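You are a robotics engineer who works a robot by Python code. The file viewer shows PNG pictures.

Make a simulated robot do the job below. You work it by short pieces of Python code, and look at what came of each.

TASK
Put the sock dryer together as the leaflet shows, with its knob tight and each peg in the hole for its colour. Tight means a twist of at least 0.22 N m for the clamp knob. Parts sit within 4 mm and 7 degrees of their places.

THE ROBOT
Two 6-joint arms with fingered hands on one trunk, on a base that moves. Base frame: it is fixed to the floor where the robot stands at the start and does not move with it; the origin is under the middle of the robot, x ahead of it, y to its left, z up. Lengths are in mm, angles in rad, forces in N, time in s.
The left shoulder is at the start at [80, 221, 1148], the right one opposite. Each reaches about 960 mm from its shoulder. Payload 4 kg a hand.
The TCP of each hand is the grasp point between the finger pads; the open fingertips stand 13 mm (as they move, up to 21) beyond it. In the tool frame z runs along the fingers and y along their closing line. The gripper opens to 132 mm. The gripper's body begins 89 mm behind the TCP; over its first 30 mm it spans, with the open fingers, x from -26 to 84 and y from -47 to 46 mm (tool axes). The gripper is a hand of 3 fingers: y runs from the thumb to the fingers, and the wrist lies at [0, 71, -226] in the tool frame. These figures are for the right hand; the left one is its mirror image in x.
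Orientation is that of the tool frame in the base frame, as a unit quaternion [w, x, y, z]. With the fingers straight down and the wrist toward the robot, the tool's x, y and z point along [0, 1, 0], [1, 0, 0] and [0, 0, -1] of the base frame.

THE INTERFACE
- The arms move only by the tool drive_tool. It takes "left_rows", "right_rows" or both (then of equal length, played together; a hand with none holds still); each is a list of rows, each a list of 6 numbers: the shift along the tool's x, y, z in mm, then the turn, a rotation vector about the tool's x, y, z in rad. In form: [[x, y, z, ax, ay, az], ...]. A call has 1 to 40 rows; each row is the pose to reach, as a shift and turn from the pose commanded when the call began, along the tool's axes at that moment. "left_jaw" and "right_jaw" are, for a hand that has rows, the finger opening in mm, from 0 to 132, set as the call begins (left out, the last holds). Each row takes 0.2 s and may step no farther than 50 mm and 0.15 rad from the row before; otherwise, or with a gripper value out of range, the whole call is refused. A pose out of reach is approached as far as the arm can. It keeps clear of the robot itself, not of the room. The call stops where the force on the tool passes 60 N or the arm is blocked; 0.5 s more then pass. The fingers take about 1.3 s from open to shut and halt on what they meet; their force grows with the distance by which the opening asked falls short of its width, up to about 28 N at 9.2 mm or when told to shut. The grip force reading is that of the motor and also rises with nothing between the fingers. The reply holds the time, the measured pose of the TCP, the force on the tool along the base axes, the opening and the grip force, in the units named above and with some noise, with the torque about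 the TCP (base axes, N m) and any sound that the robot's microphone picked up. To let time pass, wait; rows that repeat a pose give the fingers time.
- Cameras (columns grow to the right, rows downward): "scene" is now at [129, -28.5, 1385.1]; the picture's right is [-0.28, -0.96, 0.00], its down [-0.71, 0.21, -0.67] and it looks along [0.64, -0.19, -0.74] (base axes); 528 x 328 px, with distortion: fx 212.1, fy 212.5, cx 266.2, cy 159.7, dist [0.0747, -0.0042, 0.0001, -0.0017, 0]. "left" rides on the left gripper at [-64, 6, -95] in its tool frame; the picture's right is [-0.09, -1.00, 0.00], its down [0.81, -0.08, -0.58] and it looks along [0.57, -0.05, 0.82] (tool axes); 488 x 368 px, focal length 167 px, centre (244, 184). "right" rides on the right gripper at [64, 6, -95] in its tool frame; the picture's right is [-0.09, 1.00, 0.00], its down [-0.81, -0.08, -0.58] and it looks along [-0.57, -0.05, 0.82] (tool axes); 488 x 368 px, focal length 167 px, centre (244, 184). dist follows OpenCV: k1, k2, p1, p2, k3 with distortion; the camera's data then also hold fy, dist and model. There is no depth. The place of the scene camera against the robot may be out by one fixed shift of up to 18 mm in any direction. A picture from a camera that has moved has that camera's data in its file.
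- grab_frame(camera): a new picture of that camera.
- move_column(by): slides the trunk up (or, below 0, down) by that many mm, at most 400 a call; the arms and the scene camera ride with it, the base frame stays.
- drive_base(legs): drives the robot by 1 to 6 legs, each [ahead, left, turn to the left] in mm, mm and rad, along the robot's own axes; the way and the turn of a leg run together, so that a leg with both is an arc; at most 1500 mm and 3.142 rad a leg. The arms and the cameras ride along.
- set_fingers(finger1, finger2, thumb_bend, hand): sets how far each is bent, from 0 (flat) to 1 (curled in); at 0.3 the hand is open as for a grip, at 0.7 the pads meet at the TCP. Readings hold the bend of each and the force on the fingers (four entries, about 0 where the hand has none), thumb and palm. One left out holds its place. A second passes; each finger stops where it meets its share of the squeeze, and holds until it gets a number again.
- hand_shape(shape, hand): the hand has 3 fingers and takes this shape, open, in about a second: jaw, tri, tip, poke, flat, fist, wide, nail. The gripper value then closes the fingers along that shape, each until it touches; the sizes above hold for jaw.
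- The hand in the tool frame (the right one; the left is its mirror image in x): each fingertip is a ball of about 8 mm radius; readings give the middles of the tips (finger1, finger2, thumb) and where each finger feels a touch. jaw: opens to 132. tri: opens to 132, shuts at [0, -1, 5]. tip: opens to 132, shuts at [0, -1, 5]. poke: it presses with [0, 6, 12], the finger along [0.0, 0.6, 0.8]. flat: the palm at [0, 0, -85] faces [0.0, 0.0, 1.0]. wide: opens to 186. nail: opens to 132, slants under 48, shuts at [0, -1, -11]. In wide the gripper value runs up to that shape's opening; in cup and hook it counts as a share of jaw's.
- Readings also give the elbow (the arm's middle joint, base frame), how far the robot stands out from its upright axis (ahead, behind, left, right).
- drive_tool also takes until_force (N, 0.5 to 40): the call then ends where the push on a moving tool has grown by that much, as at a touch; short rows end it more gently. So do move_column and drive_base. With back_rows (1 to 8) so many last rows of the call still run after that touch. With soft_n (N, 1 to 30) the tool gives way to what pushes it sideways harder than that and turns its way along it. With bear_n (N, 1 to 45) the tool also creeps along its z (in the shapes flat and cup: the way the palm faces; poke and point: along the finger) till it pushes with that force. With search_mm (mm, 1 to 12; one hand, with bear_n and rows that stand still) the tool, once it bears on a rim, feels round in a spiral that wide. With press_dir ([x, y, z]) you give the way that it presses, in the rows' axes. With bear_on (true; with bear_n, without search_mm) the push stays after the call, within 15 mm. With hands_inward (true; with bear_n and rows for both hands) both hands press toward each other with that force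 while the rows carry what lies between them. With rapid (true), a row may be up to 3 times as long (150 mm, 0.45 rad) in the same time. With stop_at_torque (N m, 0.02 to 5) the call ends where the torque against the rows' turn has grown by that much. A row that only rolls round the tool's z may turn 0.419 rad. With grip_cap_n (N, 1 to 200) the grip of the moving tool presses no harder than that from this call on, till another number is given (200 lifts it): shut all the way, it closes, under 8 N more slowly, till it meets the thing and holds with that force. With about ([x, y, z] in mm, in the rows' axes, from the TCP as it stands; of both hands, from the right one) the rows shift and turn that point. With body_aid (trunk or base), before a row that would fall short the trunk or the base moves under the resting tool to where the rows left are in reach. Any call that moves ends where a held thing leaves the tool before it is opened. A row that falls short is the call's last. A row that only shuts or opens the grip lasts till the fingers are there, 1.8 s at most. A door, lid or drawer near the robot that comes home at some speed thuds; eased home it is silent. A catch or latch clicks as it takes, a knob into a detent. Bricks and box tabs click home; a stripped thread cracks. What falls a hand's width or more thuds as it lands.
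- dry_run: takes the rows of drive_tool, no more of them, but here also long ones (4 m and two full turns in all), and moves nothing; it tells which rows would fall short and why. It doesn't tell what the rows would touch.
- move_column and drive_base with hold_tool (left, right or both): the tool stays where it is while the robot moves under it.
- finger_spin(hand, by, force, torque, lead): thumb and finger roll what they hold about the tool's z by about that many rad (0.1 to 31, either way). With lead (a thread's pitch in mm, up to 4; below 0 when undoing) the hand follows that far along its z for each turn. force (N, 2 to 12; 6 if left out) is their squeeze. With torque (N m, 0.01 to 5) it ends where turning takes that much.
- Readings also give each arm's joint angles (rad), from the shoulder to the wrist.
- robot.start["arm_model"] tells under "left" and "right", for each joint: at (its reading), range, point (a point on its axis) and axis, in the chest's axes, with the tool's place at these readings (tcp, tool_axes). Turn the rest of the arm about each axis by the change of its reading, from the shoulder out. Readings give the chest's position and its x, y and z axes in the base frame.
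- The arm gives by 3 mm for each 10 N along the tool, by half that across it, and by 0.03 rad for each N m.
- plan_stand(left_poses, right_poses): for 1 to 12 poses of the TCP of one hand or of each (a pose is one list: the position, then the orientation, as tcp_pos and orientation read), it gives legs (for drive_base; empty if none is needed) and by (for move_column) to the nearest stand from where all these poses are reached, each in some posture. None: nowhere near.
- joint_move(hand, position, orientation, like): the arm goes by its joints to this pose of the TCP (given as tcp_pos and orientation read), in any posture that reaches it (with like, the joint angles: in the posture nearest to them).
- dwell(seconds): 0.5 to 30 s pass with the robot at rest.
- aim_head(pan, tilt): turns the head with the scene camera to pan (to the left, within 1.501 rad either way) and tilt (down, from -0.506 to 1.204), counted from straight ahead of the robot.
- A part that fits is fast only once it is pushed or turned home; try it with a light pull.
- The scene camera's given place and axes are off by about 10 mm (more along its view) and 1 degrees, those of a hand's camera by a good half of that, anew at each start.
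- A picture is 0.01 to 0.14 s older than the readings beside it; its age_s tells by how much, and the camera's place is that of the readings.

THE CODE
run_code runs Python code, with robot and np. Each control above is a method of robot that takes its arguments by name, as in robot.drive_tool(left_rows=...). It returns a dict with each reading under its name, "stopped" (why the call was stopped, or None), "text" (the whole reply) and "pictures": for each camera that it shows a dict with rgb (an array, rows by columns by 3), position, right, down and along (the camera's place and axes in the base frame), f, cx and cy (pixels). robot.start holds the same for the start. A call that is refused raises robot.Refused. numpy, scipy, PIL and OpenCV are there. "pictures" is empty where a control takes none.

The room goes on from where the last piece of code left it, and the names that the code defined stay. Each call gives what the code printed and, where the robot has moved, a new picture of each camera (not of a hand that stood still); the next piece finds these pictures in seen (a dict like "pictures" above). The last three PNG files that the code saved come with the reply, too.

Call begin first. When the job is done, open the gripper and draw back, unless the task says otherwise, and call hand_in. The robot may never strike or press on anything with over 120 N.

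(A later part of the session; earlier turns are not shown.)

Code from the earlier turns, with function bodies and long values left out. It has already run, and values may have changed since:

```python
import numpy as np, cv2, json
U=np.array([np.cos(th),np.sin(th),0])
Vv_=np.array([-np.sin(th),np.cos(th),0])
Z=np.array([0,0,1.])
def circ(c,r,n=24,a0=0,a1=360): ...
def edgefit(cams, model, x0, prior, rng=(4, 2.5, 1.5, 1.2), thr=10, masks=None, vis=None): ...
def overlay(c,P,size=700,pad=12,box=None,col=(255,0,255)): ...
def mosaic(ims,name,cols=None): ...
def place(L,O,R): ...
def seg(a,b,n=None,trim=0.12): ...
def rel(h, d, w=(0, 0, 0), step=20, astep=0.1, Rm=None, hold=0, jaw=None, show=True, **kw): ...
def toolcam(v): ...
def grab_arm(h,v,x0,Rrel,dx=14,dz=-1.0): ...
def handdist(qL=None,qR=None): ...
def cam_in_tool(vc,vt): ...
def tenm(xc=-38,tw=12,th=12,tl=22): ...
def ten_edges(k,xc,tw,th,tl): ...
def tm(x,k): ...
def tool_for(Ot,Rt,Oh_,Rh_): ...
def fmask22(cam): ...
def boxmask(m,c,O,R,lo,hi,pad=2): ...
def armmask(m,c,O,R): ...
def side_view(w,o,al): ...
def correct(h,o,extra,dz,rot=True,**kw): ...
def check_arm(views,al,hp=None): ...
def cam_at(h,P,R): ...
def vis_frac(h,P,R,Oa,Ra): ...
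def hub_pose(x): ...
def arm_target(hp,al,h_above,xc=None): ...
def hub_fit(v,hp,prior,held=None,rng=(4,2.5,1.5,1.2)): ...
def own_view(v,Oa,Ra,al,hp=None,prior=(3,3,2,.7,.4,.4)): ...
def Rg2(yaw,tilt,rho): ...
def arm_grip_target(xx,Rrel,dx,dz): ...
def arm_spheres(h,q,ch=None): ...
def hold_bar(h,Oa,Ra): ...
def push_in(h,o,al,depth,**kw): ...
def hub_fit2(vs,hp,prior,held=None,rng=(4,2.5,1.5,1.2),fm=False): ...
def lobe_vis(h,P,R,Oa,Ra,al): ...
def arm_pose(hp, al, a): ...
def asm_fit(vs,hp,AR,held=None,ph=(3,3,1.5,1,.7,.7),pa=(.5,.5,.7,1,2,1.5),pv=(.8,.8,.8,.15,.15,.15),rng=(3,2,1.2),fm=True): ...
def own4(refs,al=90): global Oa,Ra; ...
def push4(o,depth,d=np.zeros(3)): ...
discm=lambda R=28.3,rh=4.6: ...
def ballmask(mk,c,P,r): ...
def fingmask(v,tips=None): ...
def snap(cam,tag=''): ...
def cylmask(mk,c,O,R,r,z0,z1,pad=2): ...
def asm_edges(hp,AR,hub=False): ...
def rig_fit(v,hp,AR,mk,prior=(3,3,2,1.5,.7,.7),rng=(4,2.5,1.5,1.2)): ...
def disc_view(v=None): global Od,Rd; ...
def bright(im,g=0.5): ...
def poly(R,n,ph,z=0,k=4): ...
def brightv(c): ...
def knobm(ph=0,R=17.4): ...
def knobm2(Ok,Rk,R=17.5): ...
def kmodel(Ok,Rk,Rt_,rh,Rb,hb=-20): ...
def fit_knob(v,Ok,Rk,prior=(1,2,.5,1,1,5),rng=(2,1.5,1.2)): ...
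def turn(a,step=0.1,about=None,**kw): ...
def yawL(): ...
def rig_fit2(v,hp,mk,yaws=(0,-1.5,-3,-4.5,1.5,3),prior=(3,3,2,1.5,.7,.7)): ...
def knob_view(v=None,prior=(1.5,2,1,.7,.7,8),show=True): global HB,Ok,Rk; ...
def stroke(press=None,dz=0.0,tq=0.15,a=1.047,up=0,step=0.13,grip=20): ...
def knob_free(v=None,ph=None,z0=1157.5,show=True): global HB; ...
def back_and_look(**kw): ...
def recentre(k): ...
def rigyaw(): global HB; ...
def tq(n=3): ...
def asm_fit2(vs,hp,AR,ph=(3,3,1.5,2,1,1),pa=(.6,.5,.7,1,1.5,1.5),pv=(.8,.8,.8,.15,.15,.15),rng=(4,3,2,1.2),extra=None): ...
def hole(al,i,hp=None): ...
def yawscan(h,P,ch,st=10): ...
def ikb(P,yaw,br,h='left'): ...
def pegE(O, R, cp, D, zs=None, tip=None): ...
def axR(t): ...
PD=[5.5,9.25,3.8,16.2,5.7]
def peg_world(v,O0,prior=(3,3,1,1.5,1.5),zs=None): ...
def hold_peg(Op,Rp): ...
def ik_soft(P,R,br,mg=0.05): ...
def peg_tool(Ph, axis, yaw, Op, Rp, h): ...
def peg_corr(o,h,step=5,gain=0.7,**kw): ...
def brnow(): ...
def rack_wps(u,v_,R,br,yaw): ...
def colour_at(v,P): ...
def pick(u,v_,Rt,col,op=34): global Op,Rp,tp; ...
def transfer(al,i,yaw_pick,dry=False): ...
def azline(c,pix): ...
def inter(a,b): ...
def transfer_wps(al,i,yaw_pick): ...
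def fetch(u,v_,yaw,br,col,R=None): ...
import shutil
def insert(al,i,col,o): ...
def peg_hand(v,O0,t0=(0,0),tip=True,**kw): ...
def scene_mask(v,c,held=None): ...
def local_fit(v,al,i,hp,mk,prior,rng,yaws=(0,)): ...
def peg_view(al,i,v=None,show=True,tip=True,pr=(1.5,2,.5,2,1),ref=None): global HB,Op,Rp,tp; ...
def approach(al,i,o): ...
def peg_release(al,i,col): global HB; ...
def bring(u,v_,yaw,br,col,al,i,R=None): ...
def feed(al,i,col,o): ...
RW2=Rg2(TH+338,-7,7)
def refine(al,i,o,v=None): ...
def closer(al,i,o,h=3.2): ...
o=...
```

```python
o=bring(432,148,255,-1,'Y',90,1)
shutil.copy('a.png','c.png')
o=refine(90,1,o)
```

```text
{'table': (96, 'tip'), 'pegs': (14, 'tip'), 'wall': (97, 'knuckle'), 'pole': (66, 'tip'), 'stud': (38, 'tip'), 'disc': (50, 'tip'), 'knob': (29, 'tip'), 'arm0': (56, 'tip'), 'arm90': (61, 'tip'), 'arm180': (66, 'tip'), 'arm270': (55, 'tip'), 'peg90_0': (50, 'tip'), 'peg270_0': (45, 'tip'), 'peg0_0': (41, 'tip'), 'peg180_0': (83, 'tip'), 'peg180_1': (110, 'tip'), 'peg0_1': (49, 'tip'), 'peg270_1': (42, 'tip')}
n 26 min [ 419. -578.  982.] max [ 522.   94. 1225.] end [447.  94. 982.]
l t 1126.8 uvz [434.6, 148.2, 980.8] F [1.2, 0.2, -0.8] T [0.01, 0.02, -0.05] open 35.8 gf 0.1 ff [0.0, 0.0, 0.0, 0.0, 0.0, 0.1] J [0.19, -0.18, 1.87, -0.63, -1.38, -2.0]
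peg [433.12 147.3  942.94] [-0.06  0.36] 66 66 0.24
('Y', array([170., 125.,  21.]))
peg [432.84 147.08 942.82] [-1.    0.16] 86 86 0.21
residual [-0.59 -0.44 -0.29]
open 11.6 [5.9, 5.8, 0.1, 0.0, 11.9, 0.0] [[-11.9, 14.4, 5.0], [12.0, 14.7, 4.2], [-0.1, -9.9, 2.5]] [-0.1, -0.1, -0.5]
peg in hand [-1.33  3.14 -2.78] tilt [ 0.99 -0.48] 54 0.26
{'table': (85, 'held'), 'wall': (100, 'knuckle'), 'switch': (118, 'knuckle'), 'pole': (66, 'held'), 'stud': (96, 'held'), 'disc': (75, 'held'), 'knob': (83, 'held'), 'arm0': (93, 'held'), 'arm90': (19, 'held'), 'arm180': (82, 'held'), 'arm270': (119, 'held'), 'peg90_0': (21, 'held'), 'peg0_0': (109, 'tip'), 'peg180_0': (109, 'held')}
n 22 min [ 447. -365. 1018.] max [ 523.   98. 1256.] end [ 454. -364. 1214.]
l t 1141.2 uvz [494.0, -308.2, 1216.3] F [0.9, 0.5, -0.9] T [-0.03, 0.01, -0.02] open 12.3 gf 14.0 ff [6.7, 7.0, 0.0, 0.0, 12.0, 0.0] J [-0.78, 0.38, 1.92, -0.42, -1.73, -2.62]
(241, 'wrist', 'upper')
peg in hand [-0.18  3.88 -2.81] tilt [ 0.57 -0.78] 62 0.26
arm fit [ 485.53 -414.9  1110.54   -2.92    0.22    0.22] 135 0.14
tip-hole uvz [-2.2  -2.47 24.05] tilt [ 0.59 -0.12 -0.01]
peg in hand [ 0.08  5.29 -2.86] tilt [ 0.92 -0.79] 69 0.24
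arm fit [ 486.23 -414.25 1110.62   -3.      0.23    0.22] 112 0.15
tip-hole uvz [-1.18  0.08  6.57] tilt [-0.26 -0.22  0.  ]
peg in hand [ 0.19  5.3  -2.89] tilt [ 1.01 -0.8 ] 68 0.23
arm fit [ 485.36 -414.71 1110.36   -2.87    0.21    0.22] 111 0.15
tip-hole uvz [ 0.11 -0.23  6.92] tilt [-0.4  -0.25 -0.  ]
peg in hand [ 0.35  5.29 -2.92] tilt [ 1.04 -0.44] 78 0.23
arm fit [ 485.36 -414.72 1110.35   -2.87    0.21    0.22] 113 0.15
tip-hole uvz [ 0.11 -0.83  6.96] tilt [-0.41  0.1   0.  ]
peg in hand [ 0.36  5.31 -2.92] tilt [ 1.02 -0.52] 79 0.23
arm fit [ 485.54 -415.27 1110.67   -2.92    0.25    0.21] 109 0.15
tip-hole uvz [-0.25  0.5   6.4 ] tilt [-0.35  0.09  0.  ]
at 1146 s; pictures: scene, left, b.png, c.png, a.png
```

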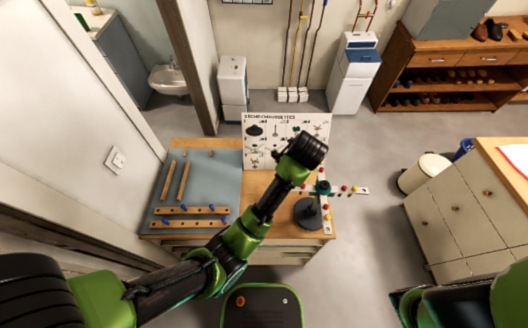

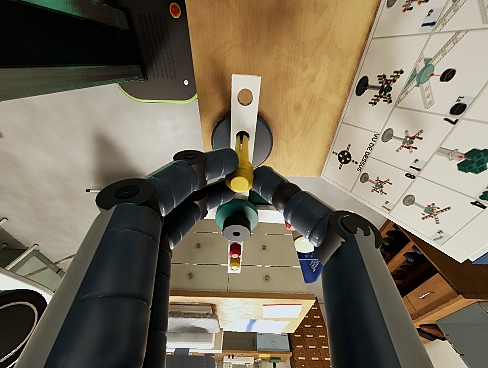

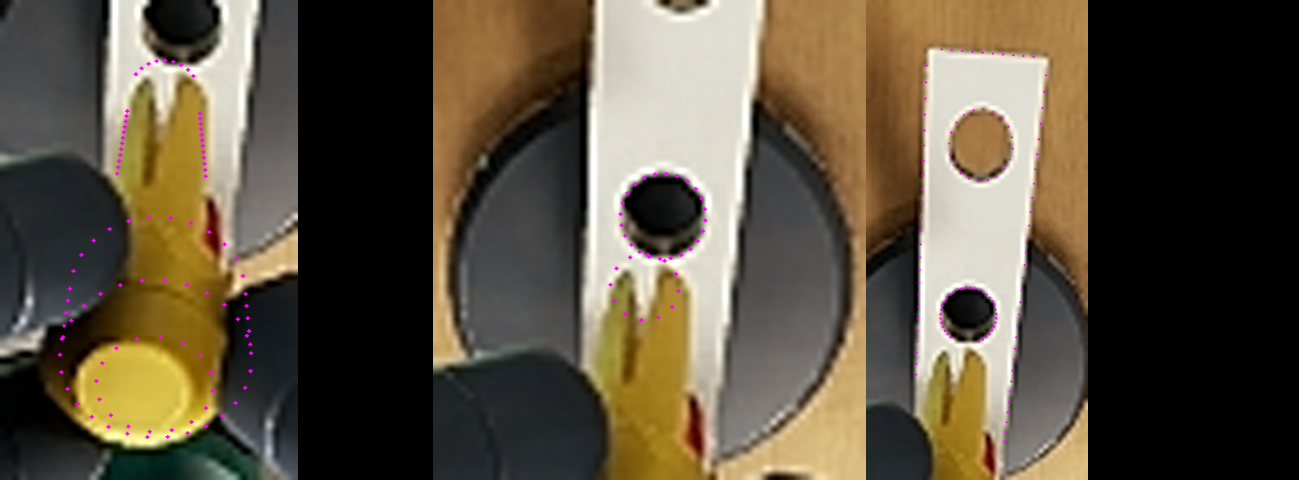

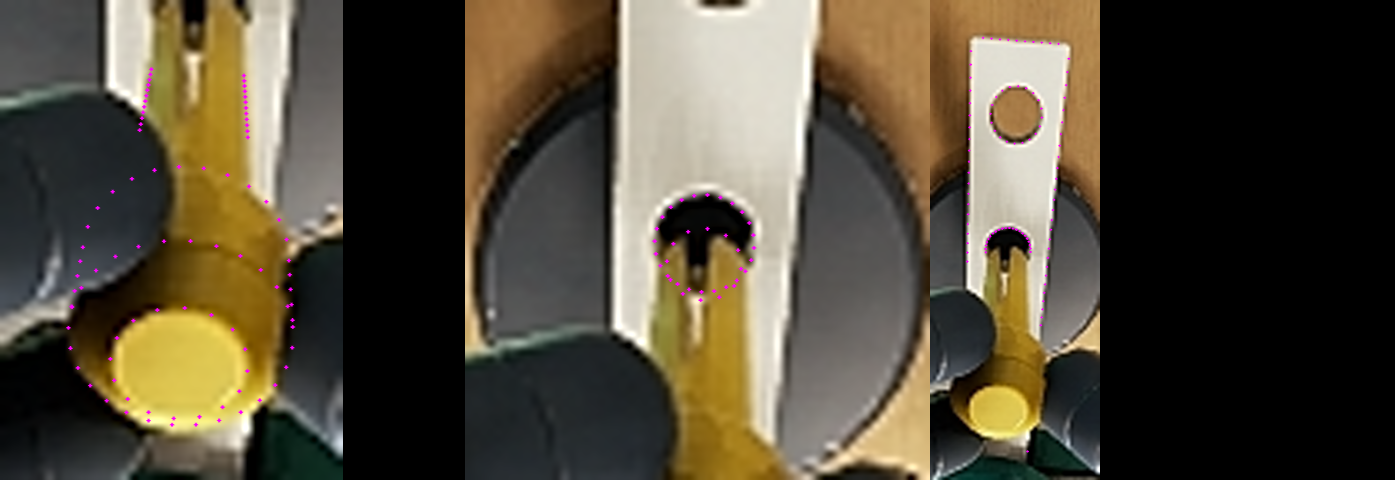

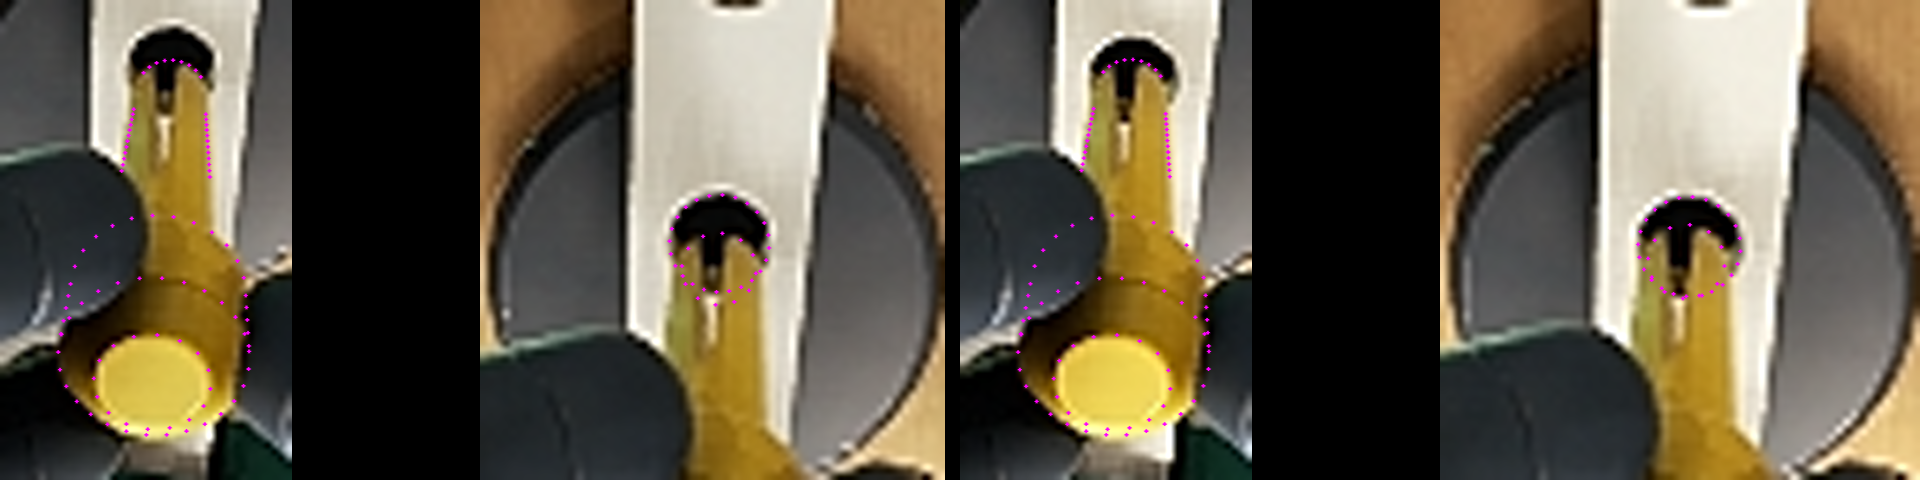

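```python
o=closer(90,1,o)
if np.hypot(*o['e'][:2])>0.8:o=closer(90,1,o,3)
feed(90,1,'Y',o)
```

```text
peg in hand [ 0.18  5.37 -2.89] tilt [ 1.68 -0.53] 68 0.22
arm fit [ 486.32 -414.65 1110.6    -3.02    0.23    0.22] 105 0.14
tip-hole uvz [1.06 0.1  2.69] tilt [-1.07  0.11 -0.  ]
peg in hand [ 0.14  5.39 -2.9 ] tilt [ 1.74 -0.53] 70 0.22
arm fit [ 485.81 -414.7  1110.46   -2.92    0.22    0.22] 104 0.14
tip-hole uvz [ 0.31 -0.09  3.1 ] tilt [-1.06  0.1  -0.  ]
  >> ["stopped in row 4 (left hand): the force on the tool changed by as much as was asked; the commanded pose now lies on the row's line, as far along as the tool got"]
l t 1149.7 uvz [495.6, -304.9, 1194.2] F [-0.1, 0.3, 1.3] T [0.03, 0.0, -0.03] open 10.6 gf 13.9 ff [6.8, 6.6, 0.0, 0.0, 11.4, 0.0] J [-0.78, 0.34, 1.9, -0.41, -1.67, -2.6]
STOPPED: stopped in row 4 (left hand): the force on the tool changed by as much as was asked; the commanded pose now lies on the row's line, as far along as the tool got
peg in hand [ 0.22  5.35 -2.91] tilt [ 1.57 -0.71] 67 0.23
arm fit [ 485.87 -414.18 1110.31   -2.82    0.19    0.22] 111 0.14
tip-hole uvz [-0.19 -0.95  2.33] tilt [-0.9  -0.11 -0.  ]
Traceback (most recent call last):
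  File "code223", line 3, in <module>
    feed(90,1,'Y',o)
    ~~~~^^^^^^^^^^^^
  File "code217", line 11, in feed
    assert not r['stopped'] and o['e'][2]<-7.5 and np.linalg.norm(tp-t0)<3,'not in'
           ^^^^^^^^^^^^^^^^^^^^^^^^^^^^^^^^^^^^^^^^^^^^^^^^^^^^^^^^^^^^^^^
AssertionError: not in
at 1150 s; pictures: scene, left, a.png
```

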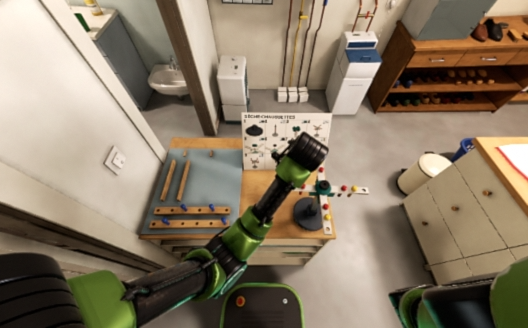

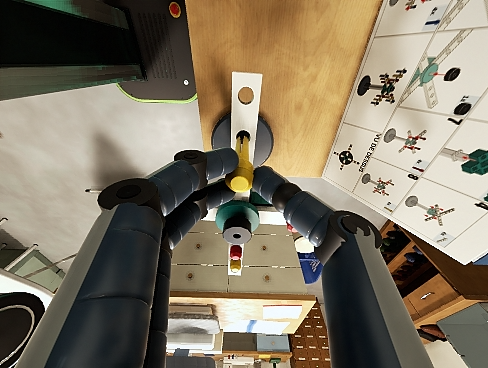

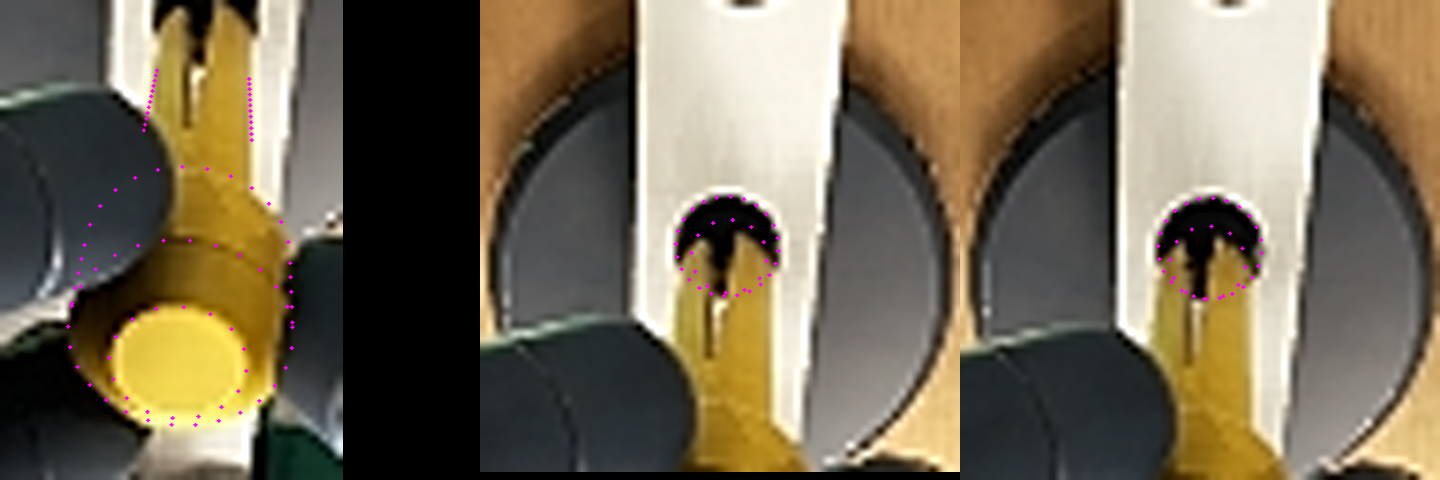

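```python
rel('left',Z*2.5+Vv_*1.2,step=1.5,show=False)
PL=74.0
ref=o['ref']
o=peg_view(90,1,tip=True,ref=ref,pr=(.4,1.5,.2,1,2),show=False);o['ref']=ref
o=refine(90,1,o)
```

```text
peg in hand [ 0.09  5.37 -2.91] tilt [ 1.58 -1.81] 80 0.23
arm fit [ 485.83 -414.69 1110.57   -2.75    0.23    0.22] 78 0.16
tip-hole uvz [0.48 2.79 2.56] tilt [-0.96 -1.19 -0.02]
peg in hand [ 0.06  5.36 -2.92] tilt [ 1.57 -1.8 ] 80 0.23
arm fit [ 485.83 -414.69 1110.57   -2.75    0.23    0.22] 78 0.16
tip-hole uvz [0.48 2.81 2.57] tilt [-0.95 -1.18 -0.02]
peg in hand [ 0.22  5.28 -2.97] tilt [ 0.53 -2.13] 75 0.24
arm fit [ 485.48 -414.88 1110.56   -2.77    0.23    0.22] 107 0.14
tip-hole uvz [-1.45  0.92  3.05] tilt [ 0.04 -1.6  -0.03]
at 1152 s; pictures: scene, a.png
```

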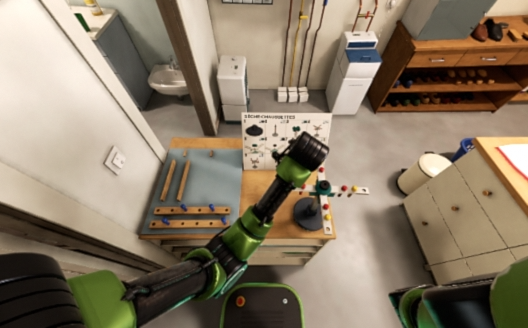

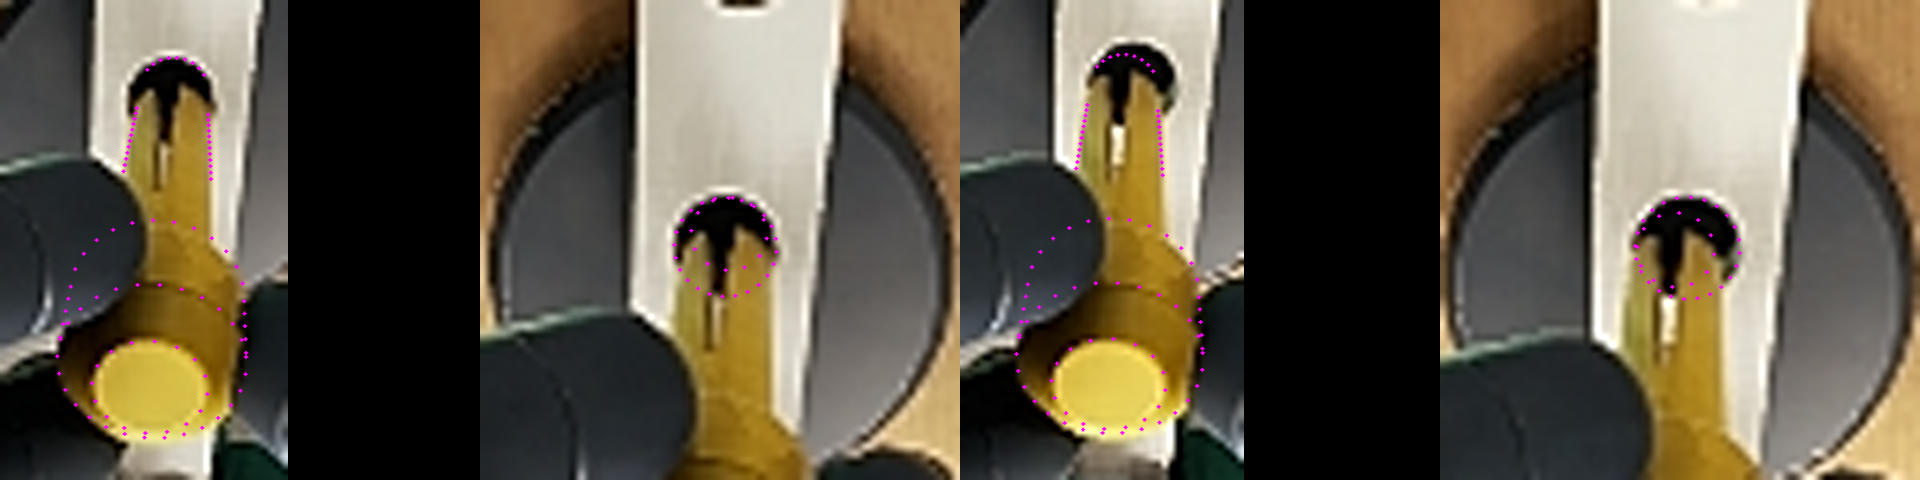

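```python
rel('left',Z*7,step=2.5,show=False)
def chroma(rgb,col):
    a=np.array(rgb).astype(np.float32);r_,g,b=a[...,0],a[...,1],a[...,2]
    s={'Y':np.minimum(r_,g)-b,'B':(b-r_)*1.6,'R':r_-g}[col]
    return np.repeat(np.clip(s*1.3,0,255)[...,None],3,2).astype(np.uint8)
COL=['Y']
def _peg_hand(v,O0,t0=(0,0),prior=(2,2,.7,2.5,2.5),rng=(3,2,1.5,1.2),size=600,tip=True,shaft=(-44,-66)):
    c=toolcam(v);c2=dict(c);c2['rgb']=chroma(v['rgb'],COL[0]);RF=np.diag([1.,-1,-1]);mk=np.full((368,488),255,np.uint8)
    for t in np.array(v['tips']):
        if t[0]<-5: ballmask(mk,c,t,8.2)
    R0=axR(t0)@RF;E=pegE(O0,R0,c['position'],PD,None);cl=R0.T@(c['position']-O0);a0=np.arctan2(cl[1],cl[0]);b=np.arccos(5.4/np.hypot(*cl[:2]))
    rr=lambda z:5.65+(z+44)*0.5/22;E2=[]
    for s_ in(-1,1):
        d=np.array([np.cos(a0+s_*b),np.sin(a0+s_*b),0]);E2.append(seg(d*rr(shaft[0])+[0,0,shaft[0]],d*rr(shaft[1])+[0,0,shaft[1]],12,.03))
    if tip:E2.append(circ((0,0,-PL),5.0,13,np.degrees(a0)-60,np.degrees(a0)+60))
    m=lambda x,k: place(E2 if k else E,O0+x[:3],axR(x[3:5])@RF)
    x,info=edgefit([c,c2],m,np.r_[0,0,0,t0],prior,rng=(4,)+tuple(rng),thr=7,masks=[mk,mk]);R=axR(x[3:5])@RF
    print('peg in hand',O0+x[:3],'tilt',x[3:],info['n'],info['rms'])
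    P=np.vstack([m(x,0)[0],m(x,1)[0]]);_peg_hand.im=overlay(c2,P,size,8)
    return O0+x[:3],x[3:5],R,overlay(c,P,size,8)
tp=np.array([0.6,0.0])
o=peg_view(90,1,tip=True,ref=ref,pr=(.4,1.5,.2,1,2),show=False);o['ref']=ref
mosaic(o['ims'][:2]+[_peg_hand.im],'a.png')
```

```text
peg in hand [ 0.47  5.25 -3.02] tilt [ 0.87 -0.61] 78 0.23
arm fit [ 485.84 -414.83 1110.82   -2.82    0.26    0.22] 116 0.15
tip-hole uvz [-1.5  -1.14  9.95] tilt [-0.17  0.01  0.  ]
at 1154 s; pictures: scene, left, a.png
```

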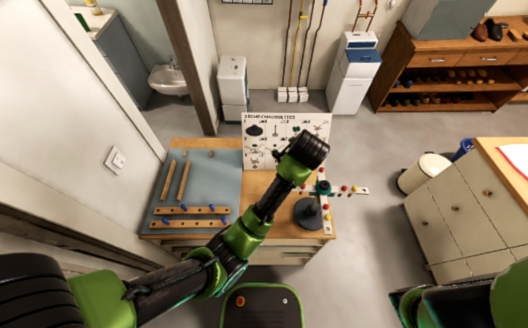

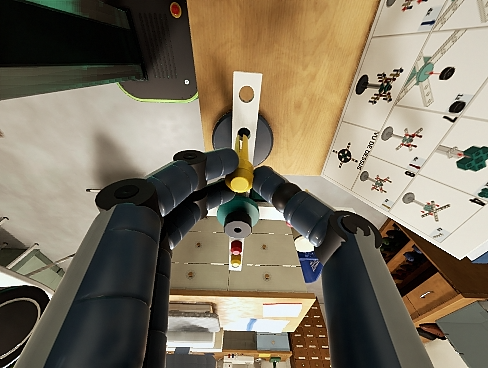

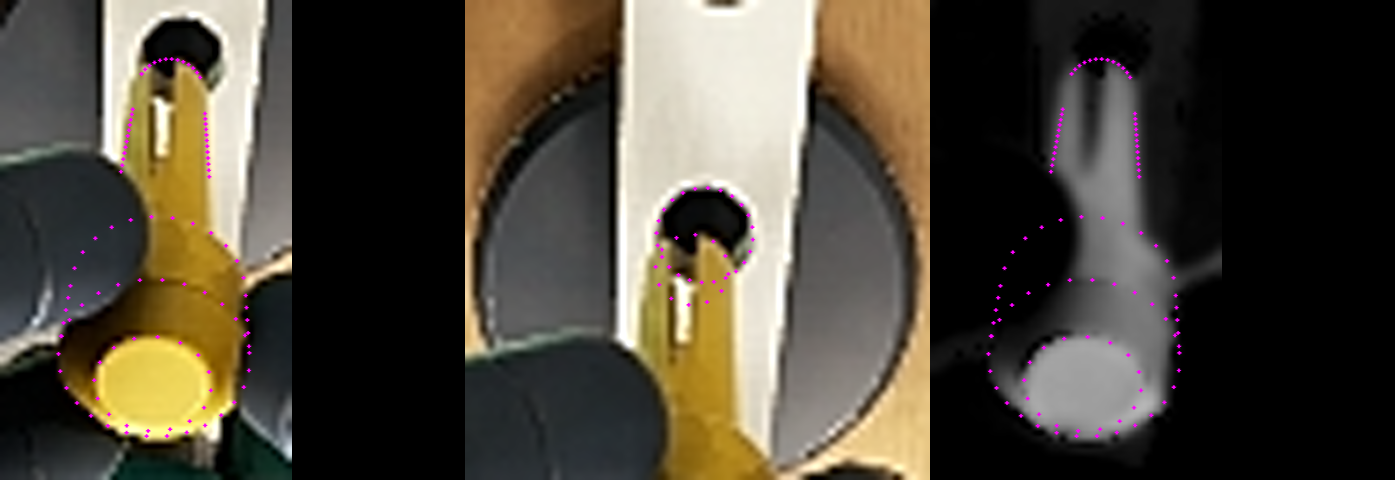

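```python
PL=75.5
def servo(al,i,o,h=5,n=4,tol=0.65):
    ref=o.get('ref',o['x'].copy())
    for k_ in range(n):
        ax=o['Rh'][:,2];hh=o['e']@ax;e=o['e']-ax*hh
        if np.linalg.norm(e)<tol and abs(hh-h)<1.5:break
        if hh>h+8: r=peg_corr(o,h+1,until_force=2,show=False);assert not r['stopped']
        else: rel('left',-e*0.8-ax*(hh-h),Rm=o['Rm'],step=2,show=False)
        o=peg_view(al,i,tip=True,ref=ref,pr=(.5,1.5,.2,1,1),show=False)
    o['ref']=ref;mosaic(o['ims'][:2]+[_peg_hand.im],'a.png');return o
def feed(al,i,col,o):
    assert np.hypot(*o['e'][:2])<1.0
    ims=o['ims'][:2];ref=o['ref']
    t0=tp.copy();r=rel('left',-o['Rh'][:,2]*(10+o['e'][2]),step=1.2,until_force=2.5,show=False)
    o=peg_view(al,i,show=False,tip=False,ref=ref);ims.append(o['ims'][1]);mosaic(ims,'a.png')
    assert not r['stopped'] and o['e'][2]<-7.5 and np.linalg.norm(tp-t0)<3,'not in'
    r=rel('left',-(o['Rh'][:,2]+o['Rw'][:,2])/2*(PL-19+o['e'][2]),step=3,until_force=2.5)
    assert not r['stopped']
    ims.append(peg_release(al,i,col));mosaic(ims,'a.png')
o=peg_view(90,1,o['v'],tip=True,ref=ref,pr=(.4,1.5,.2,1,2),show=False);o['ref']=ref
o=servo(90,1,o);shutil.copy('a.png','b.png')
feed(90,1,'Y',o)
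```

```text
peg in hand [ 0.53  5.24 -3.03] tilt [ 0.92 -0.28] 77 0.23
arm fit [ 485.84 -414.83 1110.82   -2.82    0.26    0.22] 116 0.15
tip-hole uvz [-1.47 -1.63  8.46] tilt [-0.2   0.34  0.  ]
peg in hand [ 0.53  5.24 -3.02] tilt [ 0.9  -0.32] 78 0.23
arm fit [ 485.97 -414.93 1110.47   -2.89    0.22    0.22] 110 0.15
tip-hole uvz [-0.04 -0.33  5.16] tilt [-0.16  0.31  0.  ]
peg in hand [ 0.59  5.68 -2.88] tilt [ 2.12 -0.36] 65 0.22
arm fit [ 486.29 -415.13 1110.61   -2.93    0.24    0.22] 83 0.16
tip-hole uvz [  1.49  -0.15 -10.49] tilt [-1.4   0.24 -0.01]
l t 1162.5 uvz [498.6, -305.0, 1137.2] F [0.4, 0.2, 0.1] T [0.03, -0.01, 0.0] open 11.4 gf 14.1 ff [6.9, 7.7, 0.0, 0.0, 12.1, 0.1] J [-0.77, 0.28, 1.81, -0.41, -1.53, -2.54]
arm fit [ 485.69 -414.62 1110.72   -3.04    0.18    0.22] 107 0.18
peg [ 491.8  -305.18 1139.03] [ 0.05 -0.46] 63 66 0.2
top over hole (out,side,up) [-0.37 -0.58 18.04]
at 1166 s; pictures: scene, left, b.png, a.png
```

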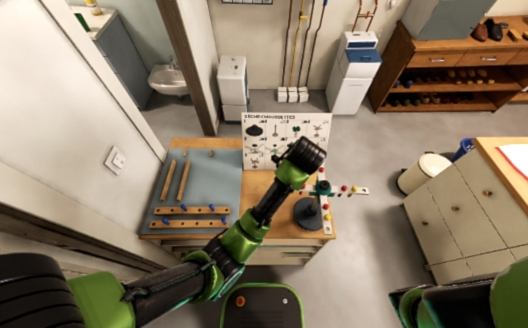

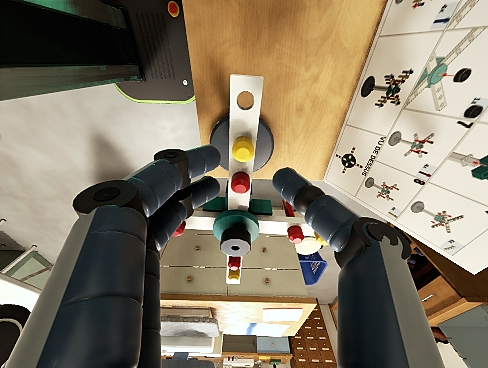

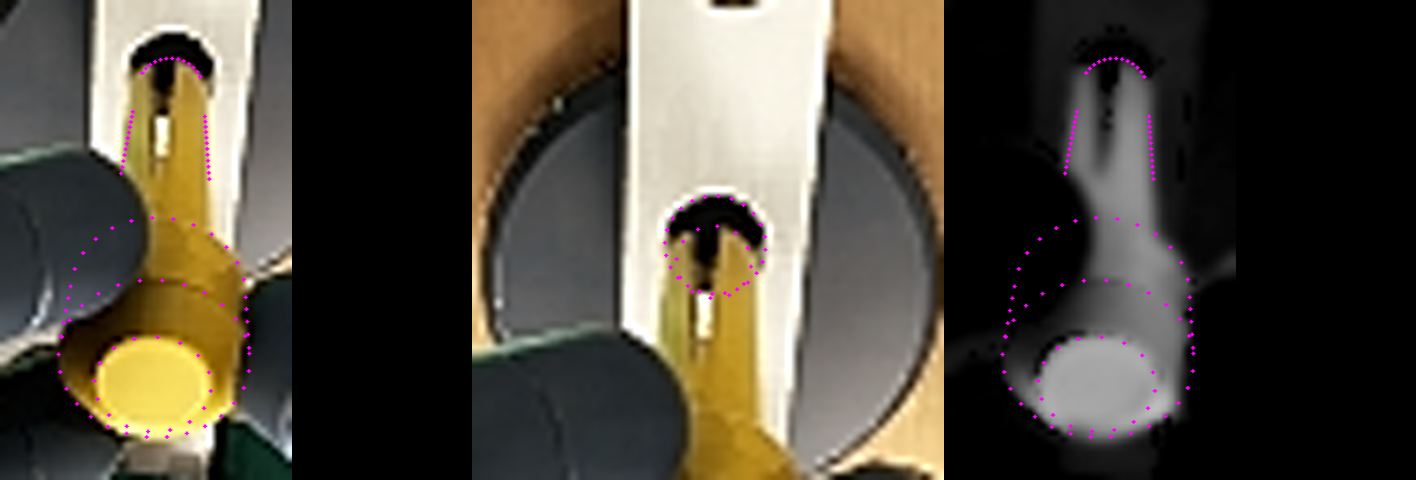

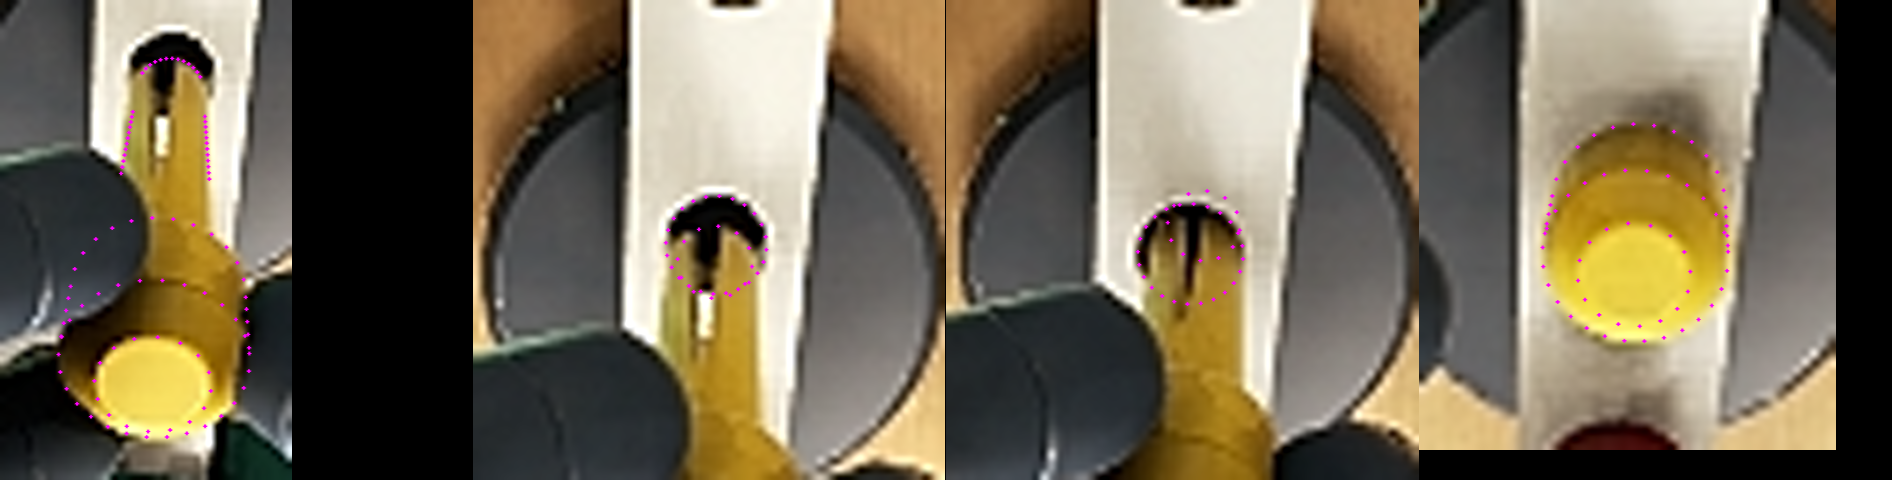

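```python
COL[0]='B'
def bring(u,v_,yaw,br,col,al,i,R=None):
    fetch(u,v_,yaw,br,col,R);shutil.copy('a.png','c.png')
    transfer(al,i,yaw);print(handdist())
    o=peg_view(al,i);o=peg_view(al,i,o['v']);shutil.copy('a.png','b.png')
    assert np.hypot(*o['e'][:2])<7
    return servo(al,i,o)
o=bring(432,208,270,-1,'B',90,2)
```

```text
{'table': (96, 'tip'), 'pegs': (14, 'tip'), 'wall': (36, 'knuckle'), 'switch': (93, 'palm'), 'pole': (86, 'tip'), 'stud': (97, 'tip'), 'disc': (82, 'tip'), 'knob': (80, 'tip'), 'arm0': (101, 'tip'), 'arm90': (57, 'tip'), 'arm180': (94, 'tip'), 'peg90_0': (49, 'tip'), 'peg0_0': (101, 'tip'), 'peg180_0': (103, 'tip'), 'peg0_1': (115, 'tip'), 'peg90_1': (43, 'tip')}
n 20 min [ 454. -364.  982.] max [ 522.  154. 1225.] end [454. 154. 982.]
l t 1170.3 uvz [432.3, 208.4, 982.2] F [-0.5, 0.6, 0.3] T [0.01, 0.01, 0.05] open 33.2 gf 0.1 ff [0.0, 0.0, 0.0, 0.0, 0.1, 0.0] J [0.35, -0.09, 1.79, -0.65, -1.45, -1.92]
peg [433.19 207.74 942.48] [-0.09  0.42] 66 66 0.21
('B', array([25., 38., 75.]))
peg [432.69 207.74 942.65] [-0.1   0.42] 83 86 0.23
residual [-1.57 -0.    0.84]
open 11.5 [6.7, 6.0, 0.0, 0.0, 11.9, 0.1] [[-12.2, 12.7, 5.1], [12.3, 12.4, 4.7], [0.4, -13.3, 3.0]] [-0.1, -0.3, -0.1]
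peg in hand [ 1.06  2.63 -2.49] tilt [1.49 0.34] 78 0.22
{'table': (84, 'held'), 'wall': (39, 'knuckle'), 'switch': (90, 'knuckle'), 'pole': (98, 'held'), 'disc': (110, 'held'), 'knob': (118, 'held'), 'arm90': (21, 'held'), 'arm180': (116, 'held'), 'peg90_0': (56, 'held'), 'peg90_1': (22, 'held')}
n 23 min [ 455. -327. 1017.] max [ 523.  157. 1258.] end [ 459. -327. 1216.]
l t 1185.9 uvz [496.8, -269.1, 1214.3] F [-0.6, -0.4, 0.6] T [0.03, 0.0, 0.03] open 10.1 gf 13.8 ff [8.6, 7.2, 0.0, 0.1, 12.1, 0.0] J [-0.72, 0.33, 1.99, -0.4, -1.75, -2.68]
(259, 'wrist', 'upper')
peg in hand [ 1.39  2.35 -2.31] tilt [0.68 0.25] 78 0.24
arm fit [ 486.41 -414.51 1110.8    -3.07    0.18    0.22] 88 0.15
tip-hole uvz [-0.7  -1.19 20.32] tilt [ 0.65 -0.22 -0.01]
peg in hand [ 1.51  2.3  -2.1 ] tilt [0.47 0.42] 77 0.23
arm fit [ 486.4  -414.55 1110.8    -3.07    0.15    0.22] 87 0.15
tip-hole uvz [-0.96 -1.49 20.2 ] tilt [ 0.88 -0.1  -0.01]
peg in hand [ 1.63  2.22 -2.1 ] tilt [ 0.19 -0.11] 80 0.23
arm fit [ 485.76 -414.42 1110.68   -3.16    0.13    0.22] 73 0.18
tip-hole uvz [-0.43  0.75  6.49] tilt [ 0.67 -0.71 -0.01]
peg in hand [ 1.64  2.27 -2.1 ] tilt [ 0.28 -0.22] 82 0.24
arm fit [ 486.37 -414.57 1110.67   -3.04    0.13    0.22] 71 0.17
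tip-hole uvz [-0.18  0.88  5.27] tilt [ 0.6  -0.8  -0.01]
peg in hand [ 1.67  2.23 -2.08] tilt [ 0.22 -0.17] 82 0.24
arm fit [ 486.13 -414.18 1110.71   -3.09    0.13    0.22] 73 0.19
tip-hole uvz [ 0.16 -0.7   4.52] tilt [ 0.68 -0.83 -0.01]
peg in hand [ 1.67  2.22 -2.09] tilt [ 0.16 -0.26] 81 0.24
arm fit [ 486.09 -414.32 1110.72   -3.07    0.13    0.22] 74 0.18
tip-hole uvz [ 0.07 -0.6   4.49] tilt [ 0.74 -0.91 -0.02]
at 1191 s; pictures: scene, left, c.png, b.png, a.png
```

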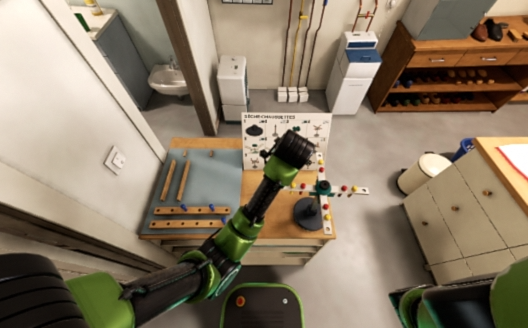

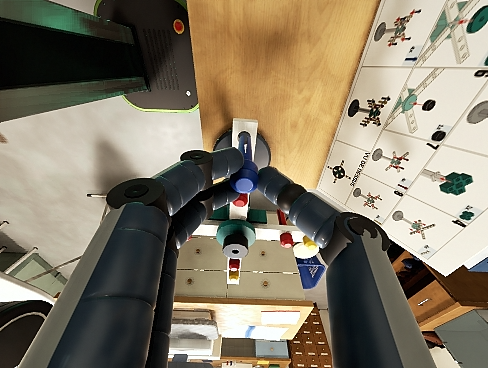

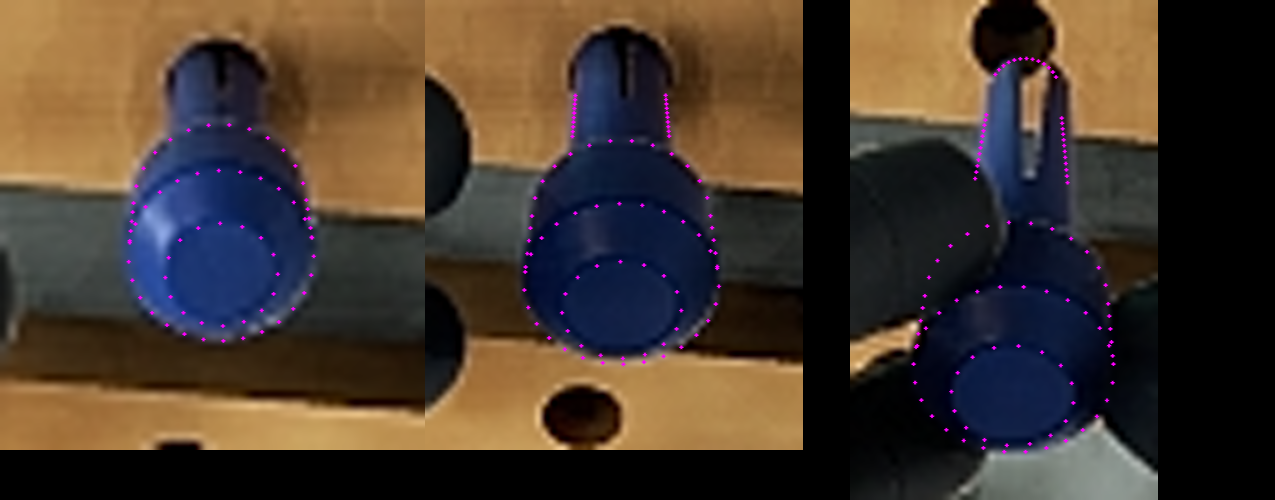

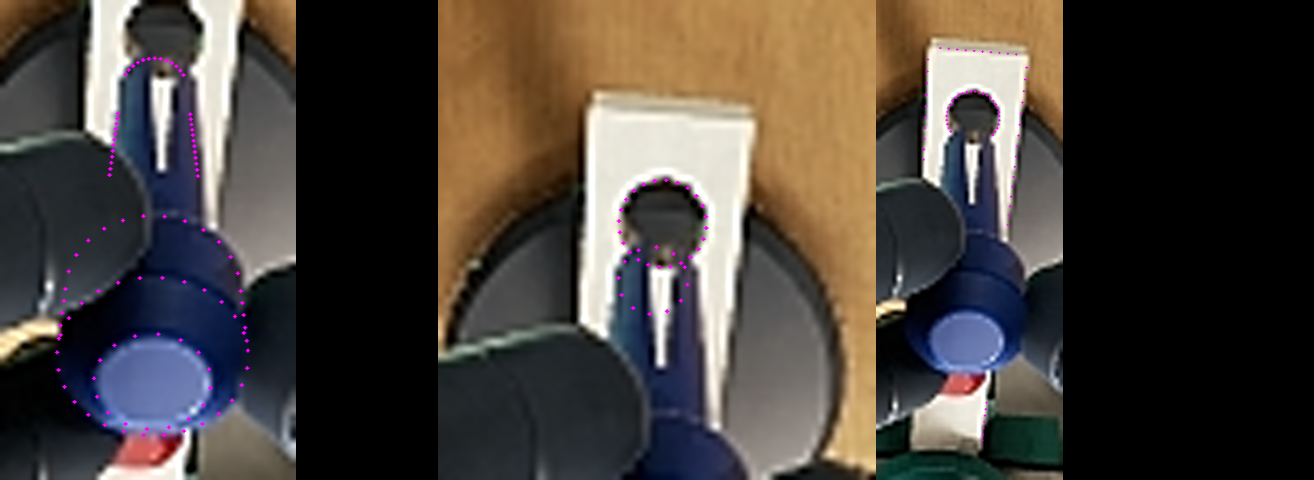

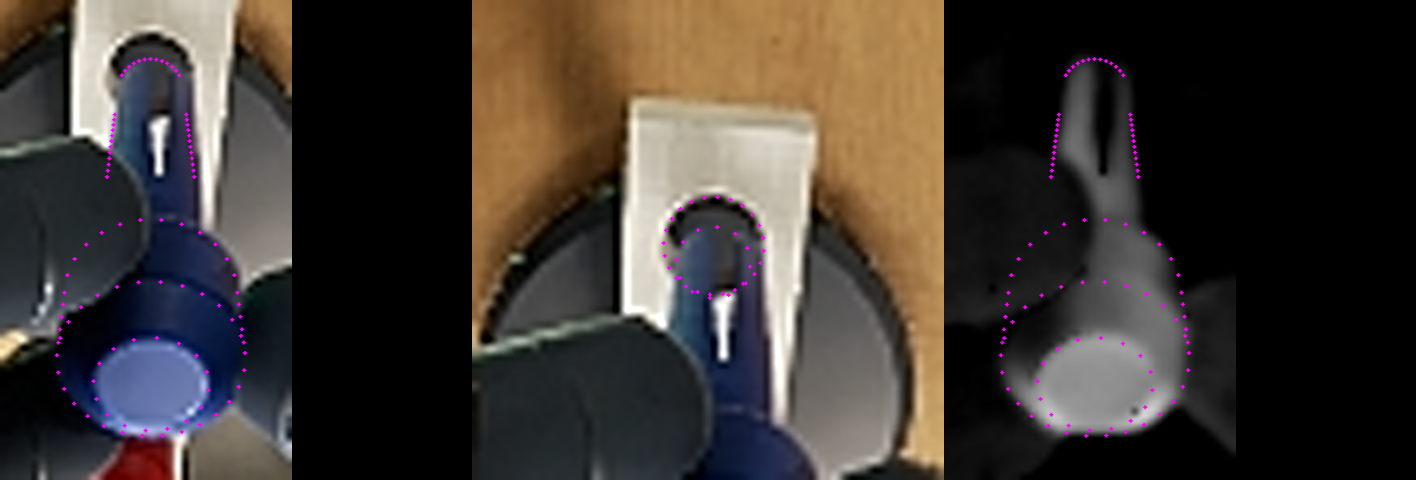

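```python
rel('left',-U*0.6+Vv_*0.6,Rm=o['Rm'],show=False)
feed(90,2,'B',o)
```

```text
peg in hand [ 1.69  2.32 -2.09] tilt [ 0.37 -0.34] 66 0.22
arm fit [ 486.38 -414.76 1110.83   -3.13    0.15    0.22] 42 0.15
tip-hole uvz [-0.43  1.29 -9.81] tilt [ 0.52 -0.91 -0.01]
l t 1198.3 uvz [495.4, -267.8, 1138.3] F [0.4, 0.6, -0.1] T [0.0, 0.03, -0.01] open 11.1 gf 13.8 ff [9.7, 8.3, 0.0, 0.0, 13.1, 0.0] J [-0.72, 0.22, 1.9, -0.39, -1.55, -2.6]
arm fit [ 486.04 -414.37 1110.65   -3.27    0.02    0.22] 63 0.16
peg [ 493.71 -268.02 1136.7 ] [ 1.92 -0.81] 65 66 0.21
top over hole (out,side,up) [ 0.5   0.17 16.15]
at 1201 s; pictures: scene, left, a.png
```

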